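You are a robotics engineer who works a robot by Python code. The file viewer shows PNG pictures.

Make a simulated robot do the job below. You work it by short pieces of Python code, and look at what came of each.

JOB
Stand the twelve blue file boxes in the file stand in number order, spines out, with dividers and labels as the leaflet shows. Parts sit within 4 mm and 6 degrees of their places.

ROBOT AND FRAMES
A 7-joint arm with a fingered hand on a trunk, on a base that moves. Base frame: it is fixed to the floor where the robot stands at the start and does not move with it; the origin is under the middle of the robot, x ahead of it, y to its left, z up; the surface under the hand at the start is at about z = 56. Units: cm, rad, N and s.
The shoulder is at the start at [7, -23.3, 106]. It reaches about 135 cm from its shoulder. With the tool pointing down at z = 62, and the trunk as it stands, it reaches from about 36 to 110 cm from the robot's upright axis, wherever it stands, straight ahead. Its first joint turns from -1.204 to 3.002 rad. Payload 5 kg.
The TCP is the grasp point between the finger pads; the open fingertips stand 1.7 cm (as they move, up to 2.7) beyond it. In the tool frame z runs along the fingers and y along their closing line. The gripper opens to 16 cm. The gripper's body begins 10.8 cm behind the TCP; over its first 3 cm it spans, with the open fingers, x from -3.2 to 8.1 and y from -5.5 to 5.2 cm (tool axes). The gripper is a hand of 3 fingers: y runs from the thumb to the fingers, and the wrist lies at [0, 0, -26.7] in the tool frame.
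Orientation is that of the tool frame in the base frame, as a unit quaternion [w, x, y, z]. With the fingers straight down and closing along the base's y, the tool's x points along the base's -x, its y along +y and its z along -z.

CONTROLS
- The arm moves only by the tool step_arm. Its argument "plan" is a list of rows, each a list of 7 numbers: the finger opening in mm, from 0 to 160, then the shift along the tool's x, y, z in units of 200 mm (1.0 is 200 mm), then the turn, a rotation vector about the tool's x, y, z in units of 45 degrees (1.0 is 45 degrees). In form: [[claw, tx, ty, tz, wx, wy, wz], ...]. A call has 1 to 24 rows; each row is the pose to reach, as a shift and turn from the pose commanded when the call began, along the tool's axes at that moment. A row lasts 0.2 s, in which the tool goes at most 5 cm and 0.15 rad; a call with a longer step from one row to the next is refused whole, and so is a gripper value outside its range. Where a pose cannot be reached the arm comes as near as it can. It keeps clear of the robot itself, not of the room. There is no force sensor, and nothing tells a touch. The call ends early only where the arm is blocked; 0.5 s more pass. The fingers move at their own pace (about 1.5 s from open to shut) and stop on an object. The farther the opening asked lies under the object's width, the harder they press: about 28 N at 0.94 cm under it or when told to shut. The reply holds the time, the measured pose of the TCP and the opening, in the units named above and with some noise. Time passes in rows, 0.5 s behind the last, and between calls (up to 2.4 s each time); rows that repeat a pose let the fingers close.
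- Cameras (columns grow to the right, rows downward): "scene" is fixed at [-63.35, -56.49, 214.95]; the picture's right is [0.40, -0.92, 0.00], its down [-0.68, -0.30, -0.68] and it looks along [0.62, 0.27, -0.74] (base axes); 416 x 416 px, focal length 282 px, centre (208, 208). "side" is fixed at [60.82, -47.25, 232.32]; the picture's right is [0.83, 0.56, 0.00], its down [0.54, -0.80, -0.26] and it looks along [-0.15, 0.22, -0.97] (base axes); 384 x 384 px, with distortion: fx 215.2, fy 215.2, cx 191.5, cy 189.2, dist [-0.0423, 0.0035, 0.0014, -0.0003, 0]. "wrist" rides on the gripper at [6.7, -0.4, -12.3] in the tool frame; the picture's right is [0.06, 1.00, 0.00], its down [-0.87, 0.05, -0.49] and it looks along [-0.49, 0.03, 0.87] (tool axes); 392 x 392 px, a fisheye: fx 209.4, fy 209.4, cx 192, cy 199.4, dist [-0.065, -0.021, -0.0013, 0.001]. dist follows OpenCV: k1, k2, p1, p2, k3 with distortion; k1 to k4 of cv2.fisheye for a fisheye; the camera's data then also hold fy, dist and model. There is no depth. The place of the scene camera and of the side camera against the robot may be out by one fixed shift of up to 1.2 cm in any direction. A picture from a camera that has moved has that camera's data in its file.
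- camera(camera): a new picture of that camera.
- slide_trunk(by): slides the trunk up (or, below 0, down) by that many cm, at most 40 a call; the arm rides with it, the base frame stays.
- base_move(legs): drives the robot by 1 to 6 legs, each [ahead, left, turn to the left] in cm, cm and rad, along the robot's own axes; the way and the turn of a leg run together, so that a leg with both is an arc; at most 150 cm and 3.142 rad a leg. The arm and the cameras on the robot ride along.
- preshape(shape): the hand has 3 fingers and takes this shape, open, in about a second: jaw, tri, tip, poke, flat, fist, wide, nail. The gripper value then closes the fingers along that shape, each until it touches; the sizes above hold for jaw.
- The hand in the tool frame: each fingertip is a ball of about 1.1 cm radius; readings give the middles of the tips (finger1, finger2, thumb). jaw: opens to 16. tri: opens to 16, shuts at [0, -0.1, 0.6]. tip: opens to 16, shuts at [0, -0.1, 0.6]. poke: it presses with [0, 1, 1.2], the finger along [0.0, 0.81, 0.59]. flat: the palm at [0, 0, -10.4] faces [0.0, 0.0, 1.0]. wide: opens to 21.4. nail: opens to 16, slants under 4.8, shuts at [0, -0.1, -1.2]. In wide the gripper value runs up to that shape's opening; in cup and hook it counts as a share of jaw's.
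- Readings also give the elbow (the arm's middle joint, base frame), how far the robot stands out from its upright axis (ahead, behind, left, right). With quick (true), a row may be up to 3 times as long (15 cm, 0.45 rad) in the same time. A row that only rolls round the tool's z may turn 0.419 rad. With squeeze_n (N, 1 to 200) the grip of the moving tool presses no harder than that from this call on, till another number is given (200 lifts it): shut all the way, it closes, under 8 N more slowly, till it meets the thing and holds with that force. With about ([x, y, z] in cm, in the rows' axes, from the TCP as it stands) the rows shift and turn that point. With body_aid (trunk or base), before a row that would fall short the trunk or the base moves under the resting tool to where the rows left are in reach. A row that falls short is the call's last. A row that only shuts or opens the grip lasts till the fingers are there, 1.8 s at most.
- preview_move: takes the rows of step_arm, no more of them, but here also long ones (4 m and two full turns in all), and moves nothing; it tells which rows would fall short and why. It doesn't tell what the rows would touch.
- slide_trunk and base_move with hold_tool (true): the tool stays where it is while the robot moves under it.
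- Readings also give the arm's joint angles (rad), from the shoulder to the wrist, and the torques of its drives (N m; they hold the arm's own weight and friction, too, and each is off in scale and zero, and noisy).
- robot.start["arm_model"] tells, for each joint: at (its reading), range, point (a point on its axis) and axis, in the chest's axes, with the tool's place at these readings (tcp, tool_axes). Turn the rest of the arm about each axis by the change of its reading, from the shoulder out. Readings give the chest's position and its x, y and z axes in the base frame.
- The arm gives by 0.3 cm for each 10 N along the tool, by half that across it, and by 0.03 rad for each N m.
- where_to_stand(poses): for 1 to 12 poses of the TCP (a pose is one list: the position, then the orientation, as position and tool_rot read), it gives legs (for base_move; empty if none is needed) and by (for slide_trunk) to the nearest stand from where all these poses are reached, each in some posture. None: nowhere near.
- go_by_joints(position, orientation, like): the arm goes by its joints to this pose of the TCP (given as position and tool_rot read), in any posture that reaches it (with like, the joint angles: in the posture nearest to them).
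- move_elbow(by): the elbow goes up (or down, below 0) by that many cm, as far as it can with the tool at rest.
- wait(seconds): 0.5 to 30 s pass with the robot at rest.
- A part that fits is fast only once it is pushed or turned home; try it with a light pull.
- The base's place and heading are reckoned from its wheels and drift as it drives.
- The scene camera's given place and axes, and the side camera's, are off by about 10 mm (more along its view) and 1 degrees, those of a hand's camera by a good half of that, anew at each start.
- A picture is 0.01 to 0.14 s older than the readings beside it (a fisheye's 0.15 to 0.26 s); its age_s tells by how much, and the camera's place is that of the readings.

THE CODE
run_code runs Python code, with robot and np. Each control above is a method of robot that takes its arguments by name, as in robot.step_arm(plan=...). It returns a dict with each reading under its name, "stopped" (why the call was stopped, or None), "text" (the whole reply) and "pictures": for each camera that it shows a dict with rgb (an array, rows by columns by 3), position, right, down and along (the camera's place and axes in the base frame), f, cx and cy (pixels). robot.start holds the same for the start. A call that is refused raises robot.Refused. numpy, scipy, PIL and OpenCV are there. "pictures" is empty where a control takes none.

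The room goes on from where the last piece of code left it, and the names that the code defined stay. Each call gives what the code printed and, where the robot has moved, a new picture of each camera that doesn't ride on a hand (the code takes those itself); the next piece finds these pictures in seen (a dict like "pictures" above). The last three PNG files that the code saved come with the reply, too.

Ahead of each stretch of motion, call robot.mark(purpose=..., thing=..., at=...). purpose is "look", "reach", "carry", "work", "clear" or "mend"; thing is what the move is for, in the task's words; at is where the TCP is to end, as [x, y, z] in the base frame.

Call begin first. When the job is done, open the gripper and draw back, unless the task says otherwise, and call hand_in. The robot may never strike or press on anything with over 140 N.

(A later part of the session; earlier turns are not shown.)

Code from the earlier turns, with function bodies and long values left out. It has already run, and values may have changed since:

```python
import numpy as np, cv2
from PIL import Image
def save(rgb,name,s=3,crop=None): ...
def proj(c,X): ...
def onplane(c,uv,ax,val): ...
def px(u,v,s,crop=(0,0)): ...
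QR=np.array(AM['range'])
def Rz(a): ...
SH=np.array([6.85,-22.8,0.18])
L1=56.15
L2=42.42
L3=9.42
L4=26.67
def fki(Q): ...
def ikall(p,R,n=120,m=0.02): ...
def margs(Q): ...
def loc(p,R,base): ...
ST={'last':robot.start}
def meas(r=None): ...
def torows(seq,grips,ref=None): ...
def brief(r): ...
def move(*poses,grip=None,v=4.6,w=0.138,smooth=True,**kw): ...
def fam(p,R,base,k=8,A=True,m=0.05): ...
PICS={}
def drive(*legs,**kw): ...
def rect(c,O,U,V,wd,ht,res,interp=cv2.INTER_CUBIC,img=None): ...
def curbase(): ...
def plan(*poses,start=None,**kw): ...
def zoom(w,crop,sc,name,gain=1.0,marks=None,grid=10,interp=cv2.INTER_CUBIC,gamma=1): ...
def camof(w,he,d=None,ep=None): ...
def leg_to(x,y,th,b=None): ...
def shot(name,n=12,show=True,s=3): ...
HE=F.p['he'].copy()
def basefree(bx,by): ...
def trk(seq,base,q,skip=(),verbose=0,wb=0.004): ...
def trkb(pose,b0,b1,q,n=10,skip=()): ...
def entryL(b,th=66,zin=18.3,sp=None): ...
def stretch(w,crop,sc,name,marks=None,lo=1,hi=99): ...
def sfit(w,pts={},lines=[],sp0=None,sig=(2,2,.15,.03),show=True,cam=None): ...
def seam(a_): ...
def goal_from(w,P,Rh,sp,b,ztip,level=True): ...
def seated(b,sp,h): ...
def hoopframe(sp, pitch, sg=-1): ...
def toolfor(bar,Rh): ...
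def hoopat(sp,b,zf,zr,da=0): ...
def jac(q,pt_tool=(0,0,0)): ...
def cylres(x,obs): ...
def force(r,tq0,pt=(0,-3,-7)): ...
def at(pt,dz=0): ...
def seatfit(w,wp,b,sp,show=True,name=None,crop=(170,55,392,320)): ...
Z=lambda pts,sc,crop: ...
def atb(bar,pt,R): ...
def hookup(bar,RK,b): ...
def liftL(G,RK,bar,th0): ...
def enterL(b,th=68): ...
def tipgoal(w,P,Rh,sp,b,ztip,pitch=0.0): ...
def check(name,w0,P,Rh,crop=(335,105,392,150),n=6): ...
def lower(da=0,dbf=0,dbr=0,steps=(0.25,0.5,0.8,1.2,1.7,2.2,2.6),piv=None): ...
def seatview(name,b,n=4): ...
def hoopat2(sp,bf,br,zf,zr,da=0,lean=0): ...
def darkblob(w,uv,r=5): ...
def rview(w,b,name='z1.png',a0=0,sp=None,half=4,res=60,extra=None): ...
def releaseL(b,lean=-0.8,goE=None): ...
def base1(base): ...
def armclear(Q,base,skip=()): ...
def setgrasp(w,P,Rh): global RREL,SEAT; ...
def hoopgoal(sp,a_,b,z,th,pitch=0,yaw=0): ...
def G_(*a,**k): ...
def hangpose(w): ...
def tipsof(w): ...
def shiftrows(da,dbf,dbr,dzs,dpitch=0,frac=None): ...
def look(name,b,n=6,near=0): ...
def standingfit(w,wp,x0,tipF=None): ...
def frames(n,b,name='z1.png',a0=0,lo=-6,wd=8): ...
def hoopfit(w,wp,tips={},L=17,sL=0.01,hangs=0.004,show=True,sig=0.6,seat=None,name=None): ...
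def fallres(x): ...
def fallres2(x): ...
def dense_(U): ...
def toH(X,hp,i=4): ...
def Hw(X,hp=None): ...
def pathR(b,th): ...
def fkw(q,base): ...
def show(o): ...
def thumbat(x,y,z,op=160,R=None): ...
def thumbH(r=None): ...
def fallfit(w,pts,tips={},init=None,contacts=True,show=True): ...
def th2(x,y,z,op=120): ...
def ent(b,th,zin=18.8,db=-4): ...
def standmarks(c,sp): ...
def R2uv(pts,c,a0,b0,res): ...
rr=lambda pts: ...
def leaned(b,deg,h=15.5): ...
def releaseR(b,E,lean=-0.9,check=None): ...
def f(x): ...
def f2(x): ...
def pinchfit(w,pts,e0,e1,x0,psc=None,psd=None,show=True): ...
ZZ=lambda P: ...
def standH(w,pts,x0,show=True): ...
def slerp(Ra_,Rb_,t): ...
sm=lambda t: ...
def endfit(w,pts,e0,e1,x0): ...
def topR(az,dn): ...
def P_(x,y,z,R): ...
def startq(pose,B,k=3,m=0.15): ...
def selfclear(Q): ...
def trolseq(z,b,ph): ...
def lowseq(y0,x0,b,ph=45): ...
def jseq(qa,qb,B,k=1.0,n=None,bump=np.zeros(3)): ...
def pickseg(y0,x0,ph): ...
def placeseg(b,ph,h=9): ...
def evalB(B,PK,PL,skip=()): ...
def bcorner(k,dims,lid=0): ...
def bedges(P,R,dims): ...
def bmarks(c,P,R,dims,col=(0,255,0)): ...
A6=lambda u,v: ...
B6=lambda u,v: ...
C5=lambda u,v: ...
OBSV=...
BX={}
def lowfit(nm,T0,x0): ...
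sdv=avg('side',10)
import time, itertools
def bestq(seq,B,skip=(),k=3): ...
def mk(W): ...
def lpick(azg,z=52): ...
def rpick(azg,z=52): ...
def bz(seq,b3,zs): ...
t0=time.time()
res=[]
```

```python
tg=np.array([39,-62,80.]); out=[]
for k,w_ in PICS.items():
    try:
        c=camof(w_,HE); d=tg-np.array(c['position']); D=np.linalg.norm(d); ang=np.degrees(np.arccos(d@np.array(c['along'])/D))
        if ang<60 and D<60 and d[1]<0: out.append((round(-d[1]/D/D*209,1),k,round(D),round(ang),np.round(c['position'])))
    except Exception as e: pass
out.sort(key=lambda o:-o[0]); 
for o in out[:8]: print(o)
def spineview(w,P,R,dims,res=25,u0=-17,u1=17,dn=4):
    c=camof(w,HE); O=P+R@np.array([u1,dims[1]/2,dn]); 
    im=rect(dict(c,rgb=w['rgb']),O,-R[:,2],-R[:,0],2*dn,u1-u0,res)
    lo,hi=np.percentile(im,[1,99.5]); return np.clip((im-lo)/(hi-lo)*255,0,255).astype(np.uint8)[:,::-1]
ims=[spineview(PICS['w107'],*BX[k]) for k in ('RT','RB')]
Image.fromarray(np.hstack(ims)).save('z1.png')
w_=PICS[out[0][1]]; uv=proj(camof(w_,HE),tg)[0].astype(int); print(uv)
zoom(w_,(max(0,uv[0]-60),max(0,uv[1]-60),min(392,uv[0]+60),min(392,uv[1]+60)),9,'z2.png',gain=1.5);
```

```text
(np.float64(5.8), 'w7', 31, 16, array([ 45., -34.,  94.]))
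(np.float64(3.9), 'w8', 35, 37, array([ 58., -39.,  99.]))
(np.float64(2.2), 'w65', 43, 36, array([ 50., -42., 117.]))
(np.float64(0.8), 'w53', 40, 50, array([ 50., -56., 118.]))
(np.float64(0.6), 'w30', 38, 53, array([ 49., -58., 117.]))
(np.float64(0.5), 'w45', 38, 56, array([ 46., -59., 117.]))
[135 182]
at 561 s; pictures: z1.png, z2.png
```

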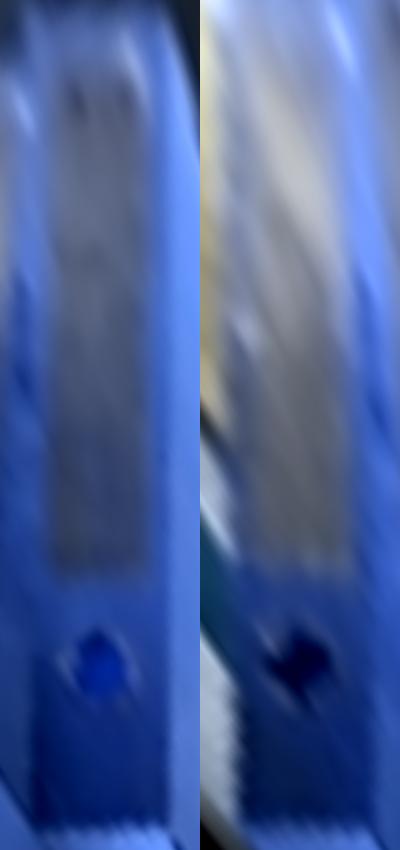

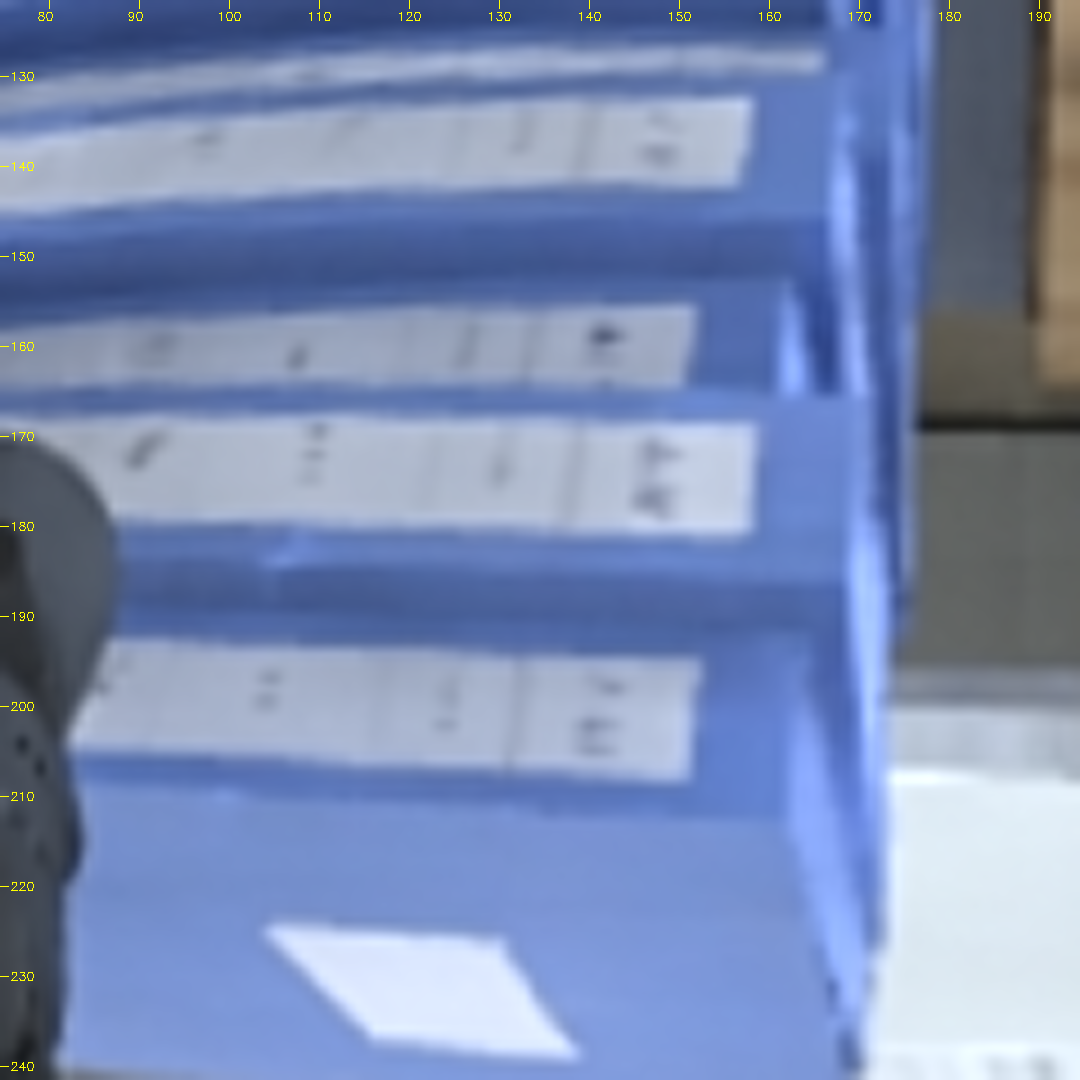

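```python
w_=PICS['w7']; c=camof(w_,HE)
im=rect(dict(c,rgb=w_['rgb']),[48,-62,56],[0,0,1],[-1,0,0],32,40,32,interp=cv2.INTER_LANCZOS4)
im=np.clip((im-40)*1.4,0,255).astype(np.uint8); Image.fromarray(im).save('z1.png')
save(w_['rgb'],'z2.png',3)
```

```text
at 561 s; pictures: z1.png, z2.png
```

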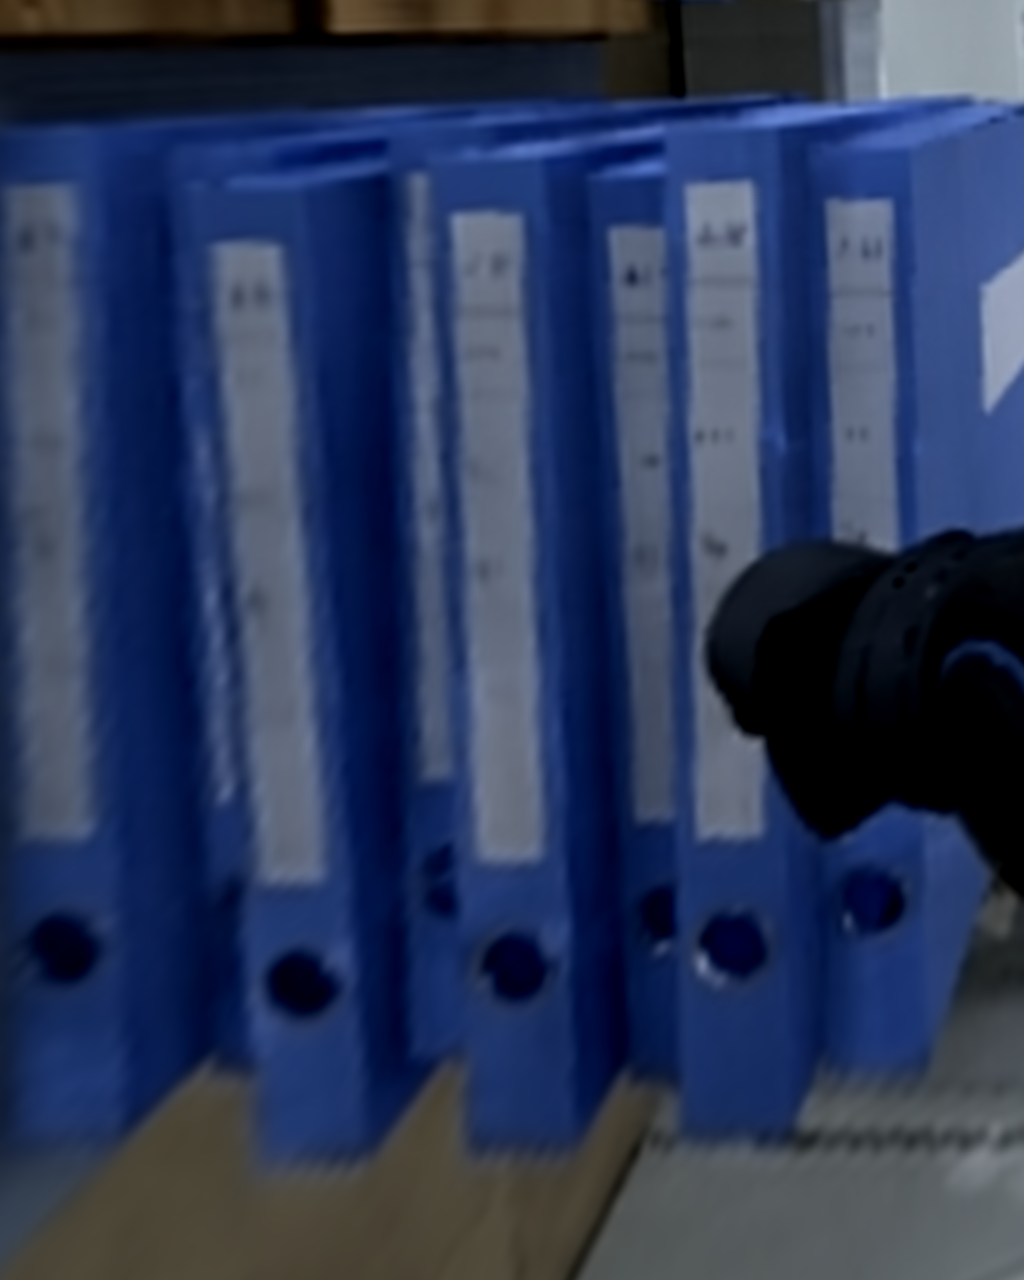

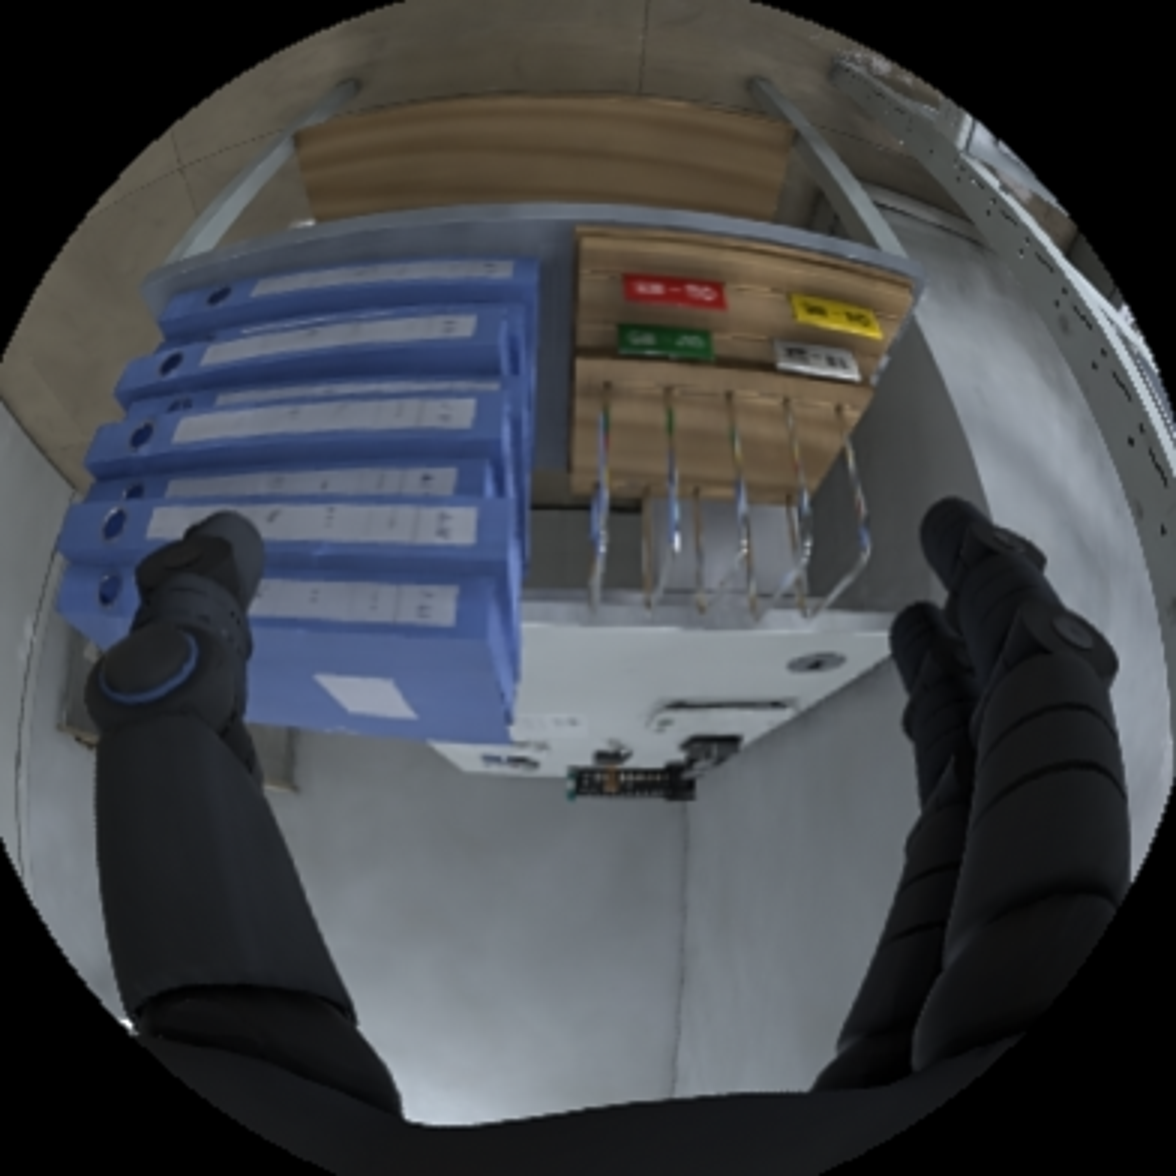

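```python
q=np.array(ST['last']['joint angles']); B0=curbase()
for B1 in [(-35,5,0.8,100.2),(-37,6,0.75,100.2),(-33,5,0.7,100.2)]:
    o=trkb(meas(),B0,B1,q,n=14); print(B1,show(o),round(basefree(*B1[:2]),1))
    if o['ok']:
        sq=mk([meas(),P_(68,46,56,topR(5,28)),P_(75,48,53,topR(5,28))])+lpick(-10)[1:]
        print('  ',show(trk(sq,B1,o['q'])))
# cabinet position from the side picture
cs=sdv
for uv,z in (((285,182),85),((22,297),85),((130,385),85),((585,327),89),((668,212),89),((285,178),89)):
    print(uv,onplane(cs,np.array(px(*uv,3))-[-3.1,1.2],2,z).round())
zoom(sdv,(0,40,200,240),5,'z1.png',gain=1.6,grid=20);
```

```text
(-35, 5, 0.8, 100.2) {'ok': True, 'q': array([ 0.42, -0.28,  0.35,  2.09,  0.95, -0.81, -1.  ]), 'm': 0.1, 'cl': (8.2, 'green', 0)} 6.0
   {'ok': True, 'q': array([-0.2 ,  0.07,  0.13,  2.26,  0.54, -0.48, -0.16]), 'm': 0.13, 'cl': (5.7, 'green', 7)}
(-37, 6, 0.75, 100.2) {'ok': True, 'q': array([ 0.44, -0.28,  0.34,  2.05,  0.91, -0.82, -0.97]), 'm': 0.1, 'cl': (7.9, 'green', 0)} 4.9
   {'ok': True, 'q': array([-0.15,  0.05,  0.16,  2.22,  0.45, -0.49, -0.15]), 'm': 0.12, 'cl': (5.2, 'green', 7)}
(-33, 5, 0.7, 100.2) {'ok': True, 'q': array([ 0.38, -0.28,  0.17,  2.08,  1.02, -0.8 , -0.99]), 'm': 0.09, 'cl': (9.4, 'green', 0)} 6.1
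   {'ok': True, 'q': array([-0.17,  0.09, -0.02,  2.25,  0.6 , -0.47, -0.2 ]), 'm': 0.13, 'cl': (7.4, 'green', 7)}
(285, 182) [[-96.  37.  85.]]
(22, 297) [[-132.  -34.   85.]]
(130, 385) [[-85. -37.  85.]]
(585, 327) [[ 6. 42. 89.]]
(668, 212) [[ 4. 86. 89.]]
(285, 178) [[-93.  36.  89.]]
at 561 s; pictures: z1.png
```

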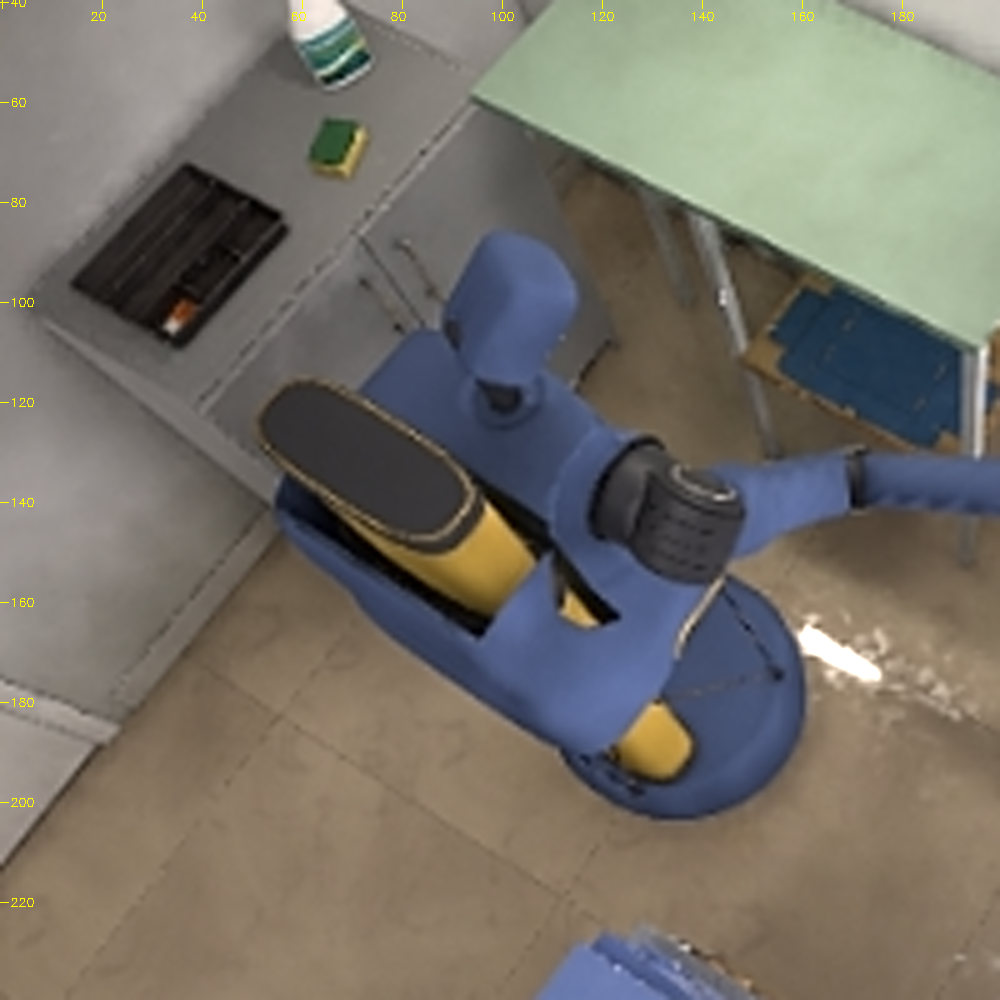

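```python
robot.mark(purpose='reach',thing='file box on top of the left pile',at=[75,47,54])
lg=leg_to(-37,6,0.8); print(lg)
r=drive(lg,hold_tool=True); ST['cmd']=meas()
w=shot('w108')
```

```text
[np.float64(22.261168678024415), np.float64(16.311499446796514), np.float64(-0.7929999999999999)]
t 563.7 stop None pos [58.15, 25.32, 69.95] open 16.0 q [0.667, -0.234, 0.927, 2.11, 0.827, -0.667, -1.127] elbow [-10.9, 26.64, 57.95] base [-34.44, -11.83, 1.304] chest [-34.47, -11.36, 99.93]
  meas-cmd [ 0.15 -0.68  0.01] [ 0.05 -0.08 -0.43]
at 564 s; pictures: scene, side, w108.png
```

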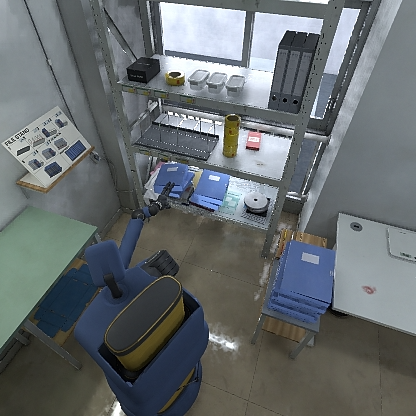

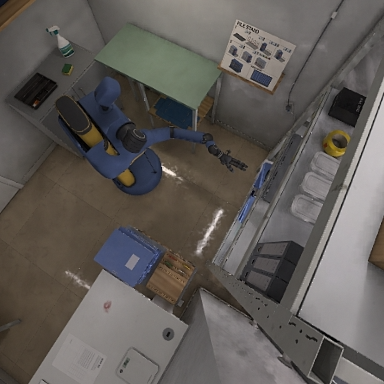

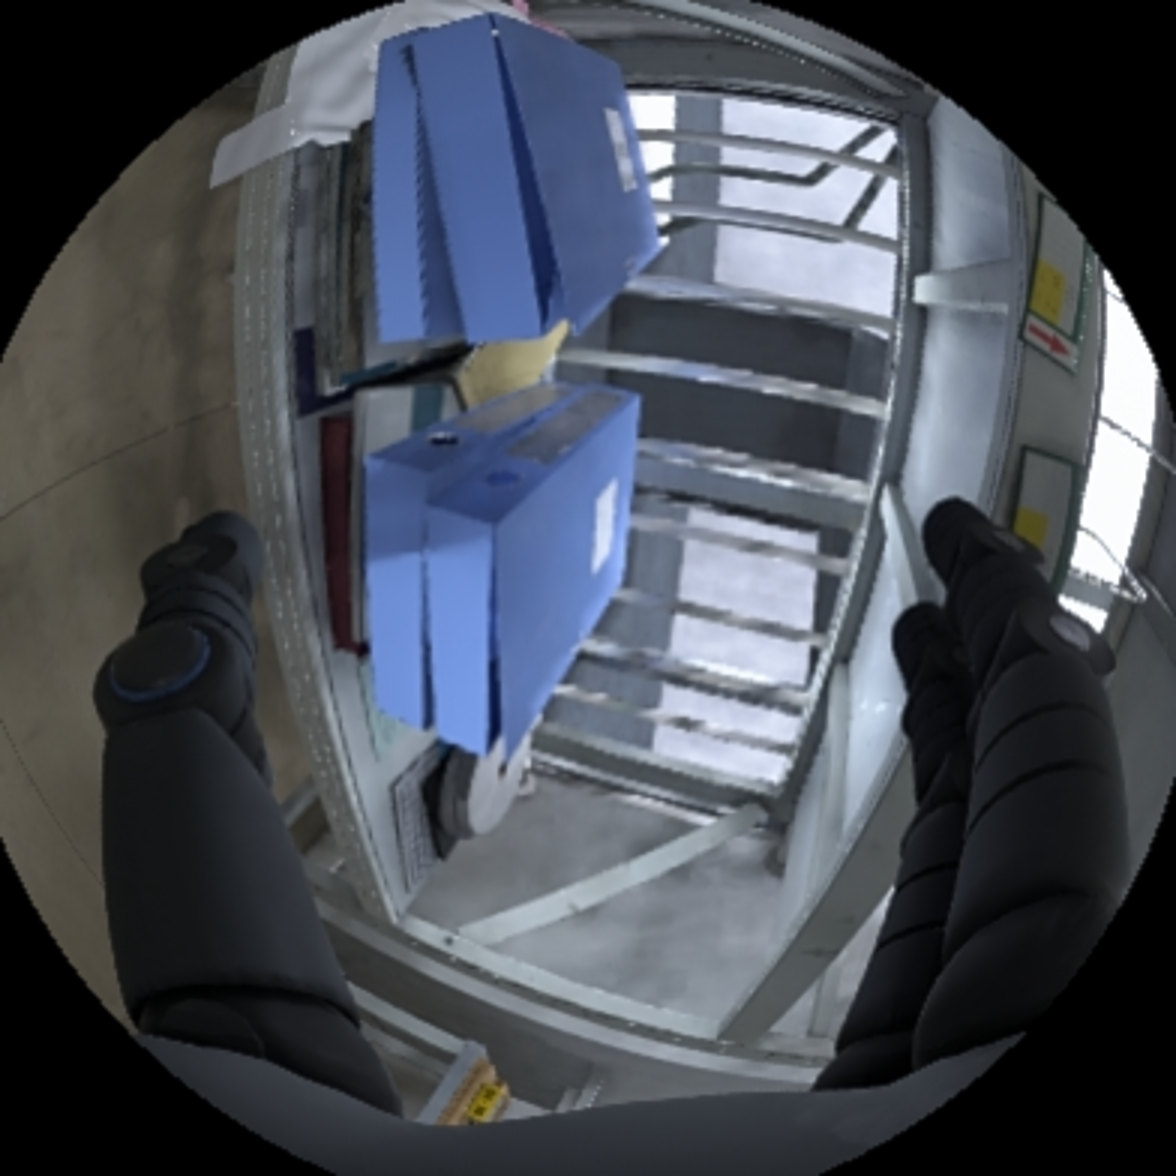

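```python
print(r['text'])
Q=fam(*meas(),curbase())
```

```text
time_s: 563.7
position: [58.15, 25.32, 69.95]
tool_rot: [0.384, 0.569, 0.602, 0.407]
opening: 16.0
shape: jaw
fingertips: [[1.52, 9.05, 0.67], [-1.53, 9.11, 0.72], [-0.02, -9.15, 0.62]]
joint angles: [0.667, -0.234, 0.927, 2.11, 0.827, -0.667, -1.127]
joint torques: [39.7, 4.89, -13.96, 11.72, -2.75, 0.61, 0.12]
elbow: [-10.9, 26.64, 57.95]
trunk travel left (down, up): [-39.0, 55.0]
robot x, y, heading: [-34.44, -11.83, 1.304]
stands out: [64.0, 28.0, 28.0, 85.9]
chest position: [-34.47, -11.36, 99.93]
chest axes: [[0.2606, 0.9654, -0.0038], [-0.9654, 0.2606, 0.0031], [0.004, 0.0028, 1.0]]
cut short: leg 1
    [ 1.98  0.    2.51  2.1  -0.55 -0.6  -1.8 ] m 0.06 E [  6.  39. 120.]
    [ 1.51 -0.34  1.92  2.11  0.01 -0.54 -1.52] m 0.06 E [-11.  45.  96.]
    [ 0.44 -0.02  0.63  2.08  1.12 -0.75 -0.98] m 0.34 E [-3. 14. 51.]
    [-0.05  0.86  0.36  2.08 -1.12 -1.77  2.16] m 0.24 E [ 32. -21.  64.]
    [-0.22  1.06  0.26  2.1  -0.53 -1.71  1.89] m 0.30 E [ 36. -26.  73.]
    [-0.34  1.23  0.14  2.11  0.04 -1.69  1.6 ] m 0.31 E [ 40. -28.  82.]
    [-0.27  1.41 -0.15  2.1   0.6  -1.71  1.31] m 0.29 E [ 43. -25.  90.]
    [ 1.84  1.46 -2.5   2.07  1.2  -1.78  1.05] m 0.06 E [ 45. -17.  99.]
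at 564 s; pictures: none, as the robot has not moved
```

```python
def fam2(p,R,base,q,k=9,rad=1.3):
    Q=ikall(*loc(p,R,base),n=200,m=0.02); Q=Q[(np.abs(Q-q).max(1)<rad)]
    if len(Q)==0: print('none'); return Q
    Q=Q[np.argsort(Q[:,1])]; E=fki(Q)[2]@Rz(base[2]).T+[base[0],base[1],base[3]]
    for t in np.linspace(Q[0,1],Q[-1,1],k):
        i=np.abs(Q[:,1]-t).argmin(); print('   ',Q[i],'m %.2f'%margs(Q)[i],'E',E[i].round(1),'self %.0f'%selfclear(Q[i])[0],'cl %.0f'%armclear(Q[i],base)[0][0])
    return Q
q=np.array(ST['last']['joint angles'])
print('now'); fam2(*meas(),curbase(),q)
print('target'); fam2(*meas(),(-37,6,.8,100),q)
print('predrag'); fam2(np.array([70,47,55.]),topR(5,28),(-37,6,.8,100),q);
```

```text
now
    [ 1.38 -0.38  1.77  2.11  0.14 -0.55 -1.45] m 0.02 E [-13.6  43.9  89. ] self 37 cl -6
    [ 1.62 -0.3   2.05  2.11 -0.1  -0.54 -1.57] m 0.10 E [ -9.1  45.  100.9] self 39 cl 1
    [ 0.65 -0.23  0.91  2.09  0.83 -0.66 -1.11] m 0.18 E [-10.6  25.6  57.5] self 20 cl 8
    [ 0.56 -0.15  0.79  2.09  0.95 -0.7  -1.05] m 0.25 E [-7.7 21.  54.1] self 17 cl 12
    [ 0.47 -0.06  0.67  2.08  1.07 -0.73 -1.  ] m 0.34 E [-4.2 16.3 51.5] self 16 cl 15
    [ 0.42  0.01  0.59  2.07  1.16 -0.77 -0.97] m 0.31 E [-1.4 12.8 50.1] self 15 cl 17
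    [ 0.36  0.09  0.51  2.07  1.26 -0.81 -0.93] m 0.21 E [ 2.2  8.9 49.2] self 15 cl 19
    [ 0.32  0.17  0.43  2.06  1.35 -0.84 -0.9 ] m 0.12 E [ 5.4  5.7 48.9] self 16 cl 20
    [ 0.28  0.25  0.36  2.05  1.44 -0.88 -0.88] m 0.03 E [ 8.7  2.7 49.1] self 18 cl 21
target
    [ 0.5  -0.37  0.53  2.08  0.79 -0.79 -1.05] m 0.03 E [-9.5 28.4 55.3] self 13 cl 5
    [ 0.45 -0.28  0.42  2.07  0.88 -0.82 -0.99] m 0.12 E [-7.4 23.9 52.6] self 11 cl 10
    [ 0.4  -0.18  0.32  2.07  0.97 -0.86 -0.93] m 0.22 E [-5.  19.3 50.6] self 10 cl 13
    [ 0.37 -0.1   0.24  2.06  1.04 -0.89 -0.89] m 0.30 E [-2.7 15.4 49.4] self 10 cl 15
    [ 0.35 -0.02  0.16  2.06  1.11 -0.92 -0.84] m 0.35 E [-0.2 11.6 48.7] self 11 cl 17
    [ 0.33  0.09  0.07  2.05  1.2  -0.96 -0.79] m 0.27 E [ 3.   7.1 48.6] self 13 cl 19
    [ 0.32  0.17 -0.01  2.05  1.27 -0.99 -0.75] m 0.19 E [ 5.8  3.5 49. ] self 16 cl 21
    [ 0.32  0.26 -0.08  2.04  1.35 -1.03 -0.71] m 0.12 E [ 8.7  0.2 49.8] self 19 cl 21
    [ 0.33  0.36 -0.18  2.03  1.44 -1.07 -0.67] m 0.03 E [12.1 -3.3 51.4] self 23 cl 21
predrag
    [ 0.73 -0.37  0.69  1.4   0.61 -0.42 -0.82] m 0.03 E [-2.8 34.8 62.6] self 22 cl -1
    [ 0.66 -0.29  0.52  1.39  0.69 -0.49 -0.7 ] m 0.11 E [-1.  30.9 59.4] self 20 cl 2
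    [ 0.62 -0.21  0.37  1.39  0.74 -0.56 -0.59] m 0.19 E [ 1.1 27.1 57.2] self 19 cl 6
    [ 0.59 -0.13  0.25  1.38  0.79 -0.62 -0.49] m 0.27 E [ 3.2 23.8 55.7] self 19 cl 9
    [ 0.57 -0.07  0.16  1.38  0.82 -0.67 -0.41] m 0.33 E [ 5.  21.2 54.9] self 19 cl 11
    [ 0.55  0.01  0.05  1.37  0.85 -0.74 -0.31] m 0.41 E [ 7.4 18.  54.4] self 20 cl 14
    [ 0.55  0.06 -0.03  1.37  0.86 -0.78 -0.24] m 0.46 E [ 9.  16.  54.3] self 21 cl 16
    [ 0.54  0.14 -0.13  1.37  0.88 -0.85 -0.14] m 0.54 E [11.6 12.9 54.5] self 23 cl 19
    [ 0.55  0.26 -0.3   1.37  0.88 -0.95  0.03] m 0.59 E [15.6  8.7 55.6] self 26 cl 19
at 564 s; pictures: none, as the robot has not moved
```

```python
r=robot.move_elbow(by=-7.5); ST['last']=r; brief(r)
if r['joint angles'][1]>-0.12:
    r=drive(leg_to(-37,6,0.8),hold_tool=True); print(r['text'].splitlines()[-1])
ST['cmd']=meas()
```

```text
t 565.1 stop None pos [58.11, 25.38, 70.06] open 16.0 q [0.447, -0.03, 0.635, 2.094, 1.121, -0.752, -1.002] elbow [-2.79, 14.85, 50.47] base [-34.44, -11.84, 1.304] chest [-34.53, -11.45, 99.95]
t 568.9 stop None pos [57.3, 26.84, 69.95] open 16.0 q [0.438, -0.175, 0.414, 2.077, 0.995, -0.827, -0.979] elbow [-5.88, 20.1, 51.27] base [-38.26, 2.43, 0.922] chest [-37.62, 2.43, 100.01]
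  meas-cmd [-0.85  1.52  0.  ] [0.1  0.29 0.85]
cut short: leg 1
at 569 s; pictures: scene, side
```

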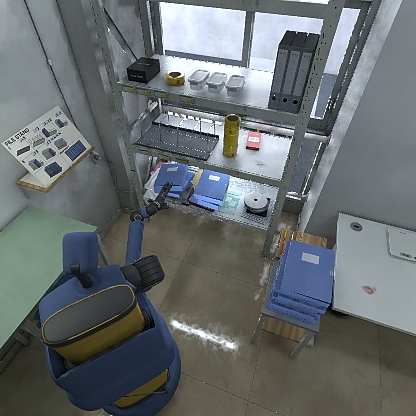

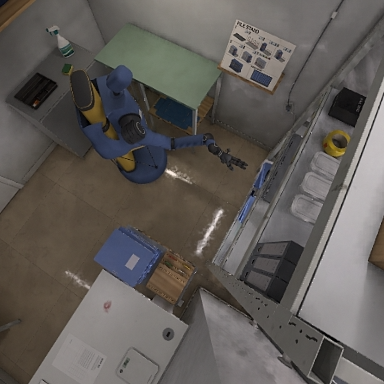

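```python
B=curbase(); q=np.array(ST['last']['joint angles'])
sq=mk([meas(),P_(68,46,56,topR(5,28)),P_(75,48,53,topR(5,28))])+lpick(-10)[1:]
o=trk(sq,B,q,verbose=2); print(show(o))
def prev(seq,g=100):
    r_=robot.preview_move(plan=torows(seq,[g]*len(seq))); print(r_['text'])
prev(sq[1:25])
for z in (85,100): print(z,bestq(placeseg(-3.25,40,10.5),(*B[:3],z)))
```

```text
0 [57. 27. 70.] [ 0.43 -0.16  0.41  2.06  0.98 -0.84 -0.95] m 0.24 E [-6. 20. 51.] 12.1 green
2 [62. 41. 61.] [ 0.52 -0.17  0.37  1.7   0.91 -0.68 -0.74] m 0.23 E [-4. 23. 54.] 6.6 green
4 [75. 48. 53.] [ 0.7  -0.07  0.48  1.2   0.69 -0.5  -0.48] m 0.34 E [ 6. 26. 59.] 8.4 green
6 [63. 42. 52.] [ 0.45 -0.18  0.39  1.54  0.76 -0.44 -0.51] m 0.23 E [-6. 21. 52.] 6.8 green
8 [67. 45. 52.] [ 0.54 -0.12  0.32  1.15  0.85  0.16 -0.23] m 0.28 E [-1. 23. 54.] 5.3 green
10 [68. 35. 59.] [ 0.37 -0.03  0.3   1.51  0.71 -0.13 -0.29] m 0.37 E [-2. 13. 49.] 14.0 green
12 [55. 23. 65.] [ 0.03 -0.01  0.32  2.04  0.54 -0.43 -0.26] m 0.39 E [-12.  -2.  44.] 22.3 green
13 [48. 18. 66.] [-0.16  0.02  0.33  2.23  0.45 -0.49 -0.15] m 0.28 E [-18. -12.  44.] 26.8 green
{'ok': True, 'q': array([-0.16,  0.02,  0.33,  2.23,  0.45, -0.49, -0.15]), 'm': 0.22, 'cl': (5.2, 'green', 7)}
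every row is in reach
fingertips at the last pose, as now bent (base frame): [[48.5, 19.6, 75.0], [49.1, 16.6, 75.0], [48.7, 18.1, 56.7]]
85 (9.0, 0.48, (2.5, 'sh1', 3), 32, array([ 0.85,  0.08, -0.15,  1.58,  0.77, -0.  ,  1.03]), array([ 1.11,  0.19, -0.01,  0.96,  0.6 ,  0.23,  1.31]))
100 (9.0, 0.44, (2.5, 'sh1', 3), 26, array([ 0.68,  0.04, -0.1 ,  1.54,  0.74,  0.18,  1.12]), array([0.99, 0.16, 0.04, 0.91, 0.61, 0.4 , 1.38]))
at 569 s; pictures: scene, side
```

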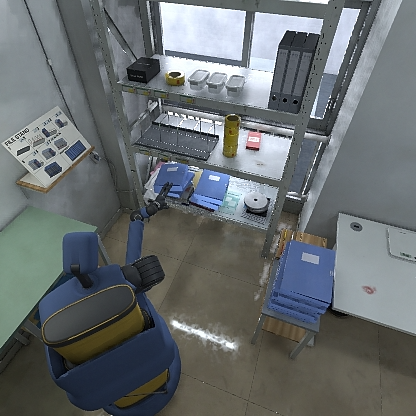

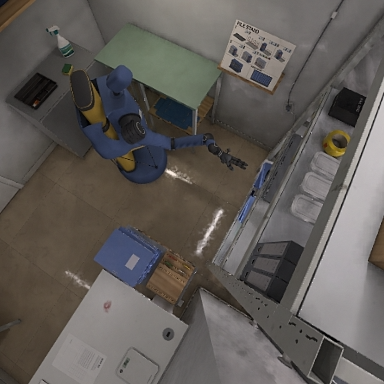

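```python
w=shot('w109',show=False)
robot.mark(purpose='reach',thing='file box on top of the left pile',at=[75,47,54])
r=move(P_(65,45,57,topR(6,26)),grip=110)
w=shot('w110',show=False); c=camof(w,HE)
zoom(w,(60,60,300,300),5,'z1.png',marks=bmarks(c,*BX['LT'])+bmarks(c,*BX['LB'],col=(255,255,0)))
w=PICS['w109']; c=camof(w,HE)
zoom(w,(80,0,260,280),4,'z2.png',marks=sum([bmarks(c,*BX[k]) for k in BX],[]));
```

```text
t 571.5 stop None pos [65.33, 45.09, 57.07] open 10.99 q [0.545, -0.166, 0.389, 1.56, 0.805, -0.6, -0.625] elbow [-2.28, 24.32, 54.53] base [-38.25, 2.42, 0.922] chest [-37.54, 2.49, 99.96]
  err [0.33 0.09 0.07] [ 0.08  0.05 -0.02]
at 572 s; pictures: scene, side, z1.png, z2.png
```

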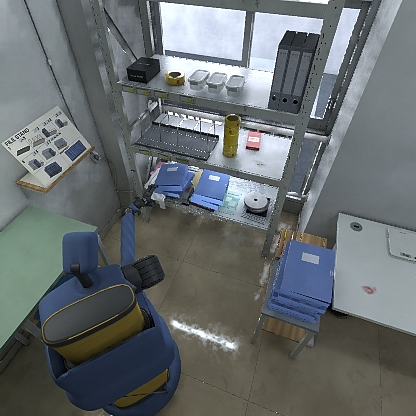

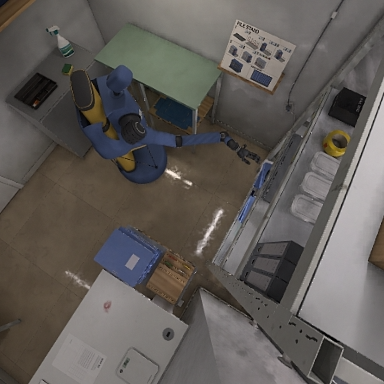

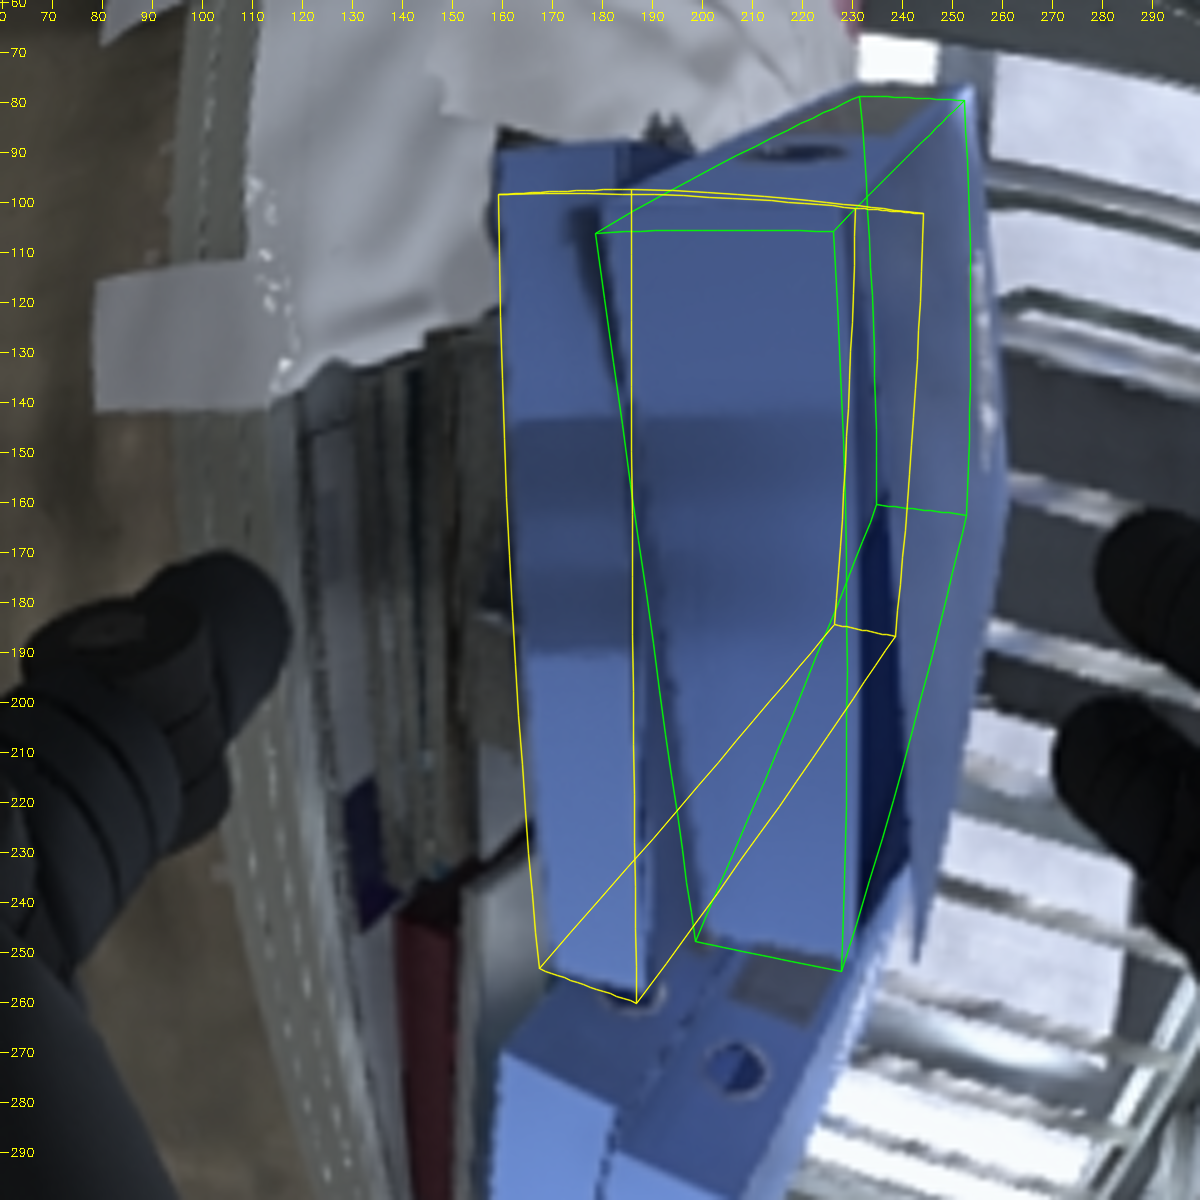

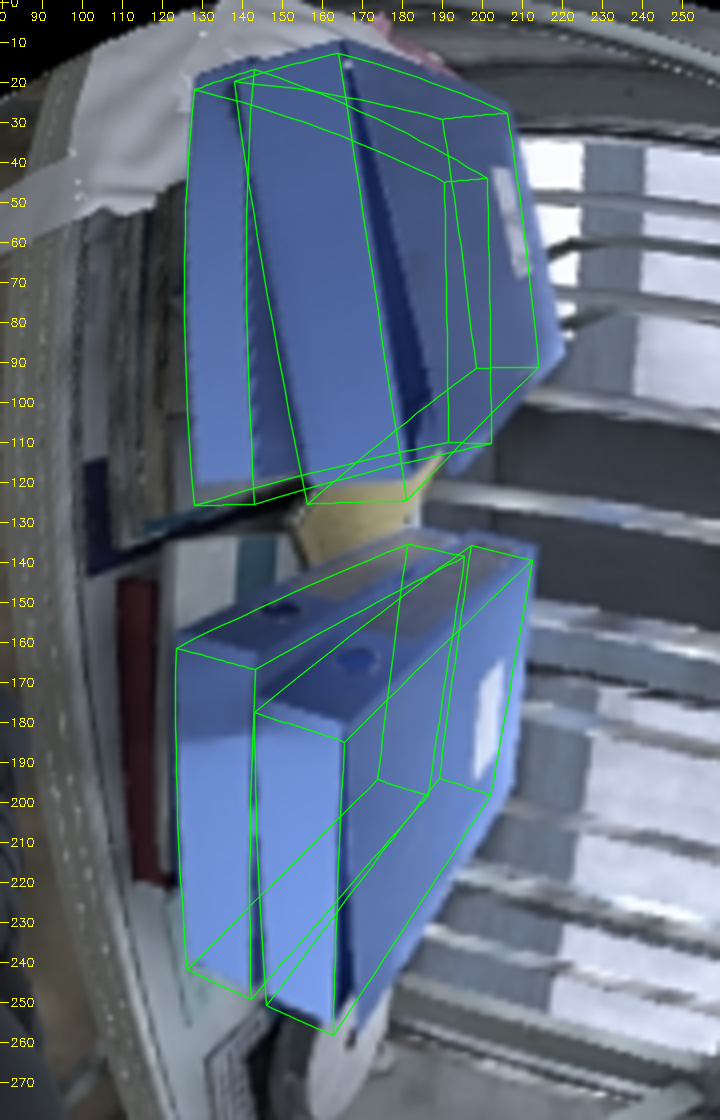

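```python
zoom(PICS['w110'],(145,65,275,275),7,'z1.png',gain=1.5)
zoom(PICS['w109'],(115,0,235,130),9,'z2.png',gain=1.4)
zoom(PICS['w109'],(115,125,235,270),9,'z3.png',gain=1.2); print(OBSV)
```

```text
{'RT': {'w106': {'BS+': (164.3125, 180.4375), 'BS-': (142.0625, 173.5625), 'BF+': (161.4375, 256.0625), 'BF-': (144.5625, 248.3125), 'BFL': (168.0625, 258.0625), 'TS+': (212.8125, 136.0625), 'TS-': (196.4375, 132.0625), 'TFL': (206.4375, 197.3125)}, 'w105': {'BS+': (88.6, 164.8), 'BS-': (76.6, 160.6), 'TS+': (153.2, 129.0), 'TFL': (155.4, 184.6), 'BFL': (105.6, 234.6)}}, 'RB': {'w106': {'BS-': (122.3125, 157.4375), 'BS+': (141.8125, 162.4375), 'BF-': (124.5625, 239.1875), 'BF+': (140.8125, 246.8125), 'TS-': (180.8125, 131.8125)}, 'w105': {'BS-': (66.2, 149.6), 'BS+': (76.6, 152.2)}}, 'LT': {'w106': {'BS+': (163.0625, 8.5625), 'BS-': (136.4375, 14.8125), 'BF+': (179.9375, 119.5625), 'BF-': (155.1875, 120.5625), 'BFL': (191.0625, 118.3125), 'TS+': (205.8125, 24.5625), 'TFL': (220.3125, 87.0625)}, 'w105': {'BS+': (82.0, 37.2), 'BS-': (69.4, 44.2), 'BF-': (83.8, 120.6), 'BF+': (98.2, 117.0), 'TS+': (145.6, 32.0), 'TFL': (158.8, 85.2), 'BFL': (103.0, 116.2)}}, 'LB': {'w106': {'BS-': (126.5625, 18.0625), 'BF-': (126.5625, 120.1875), 'BF+': (141.8125, 119.8125)}, 'w105': {'BS-': (66.2, 46.2), 'BF-': (63.6, 123.0), 'BF+': (70.6, 121.6)}}}
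at 572 s; pictures: z1.png, z2.png, z3.png
```

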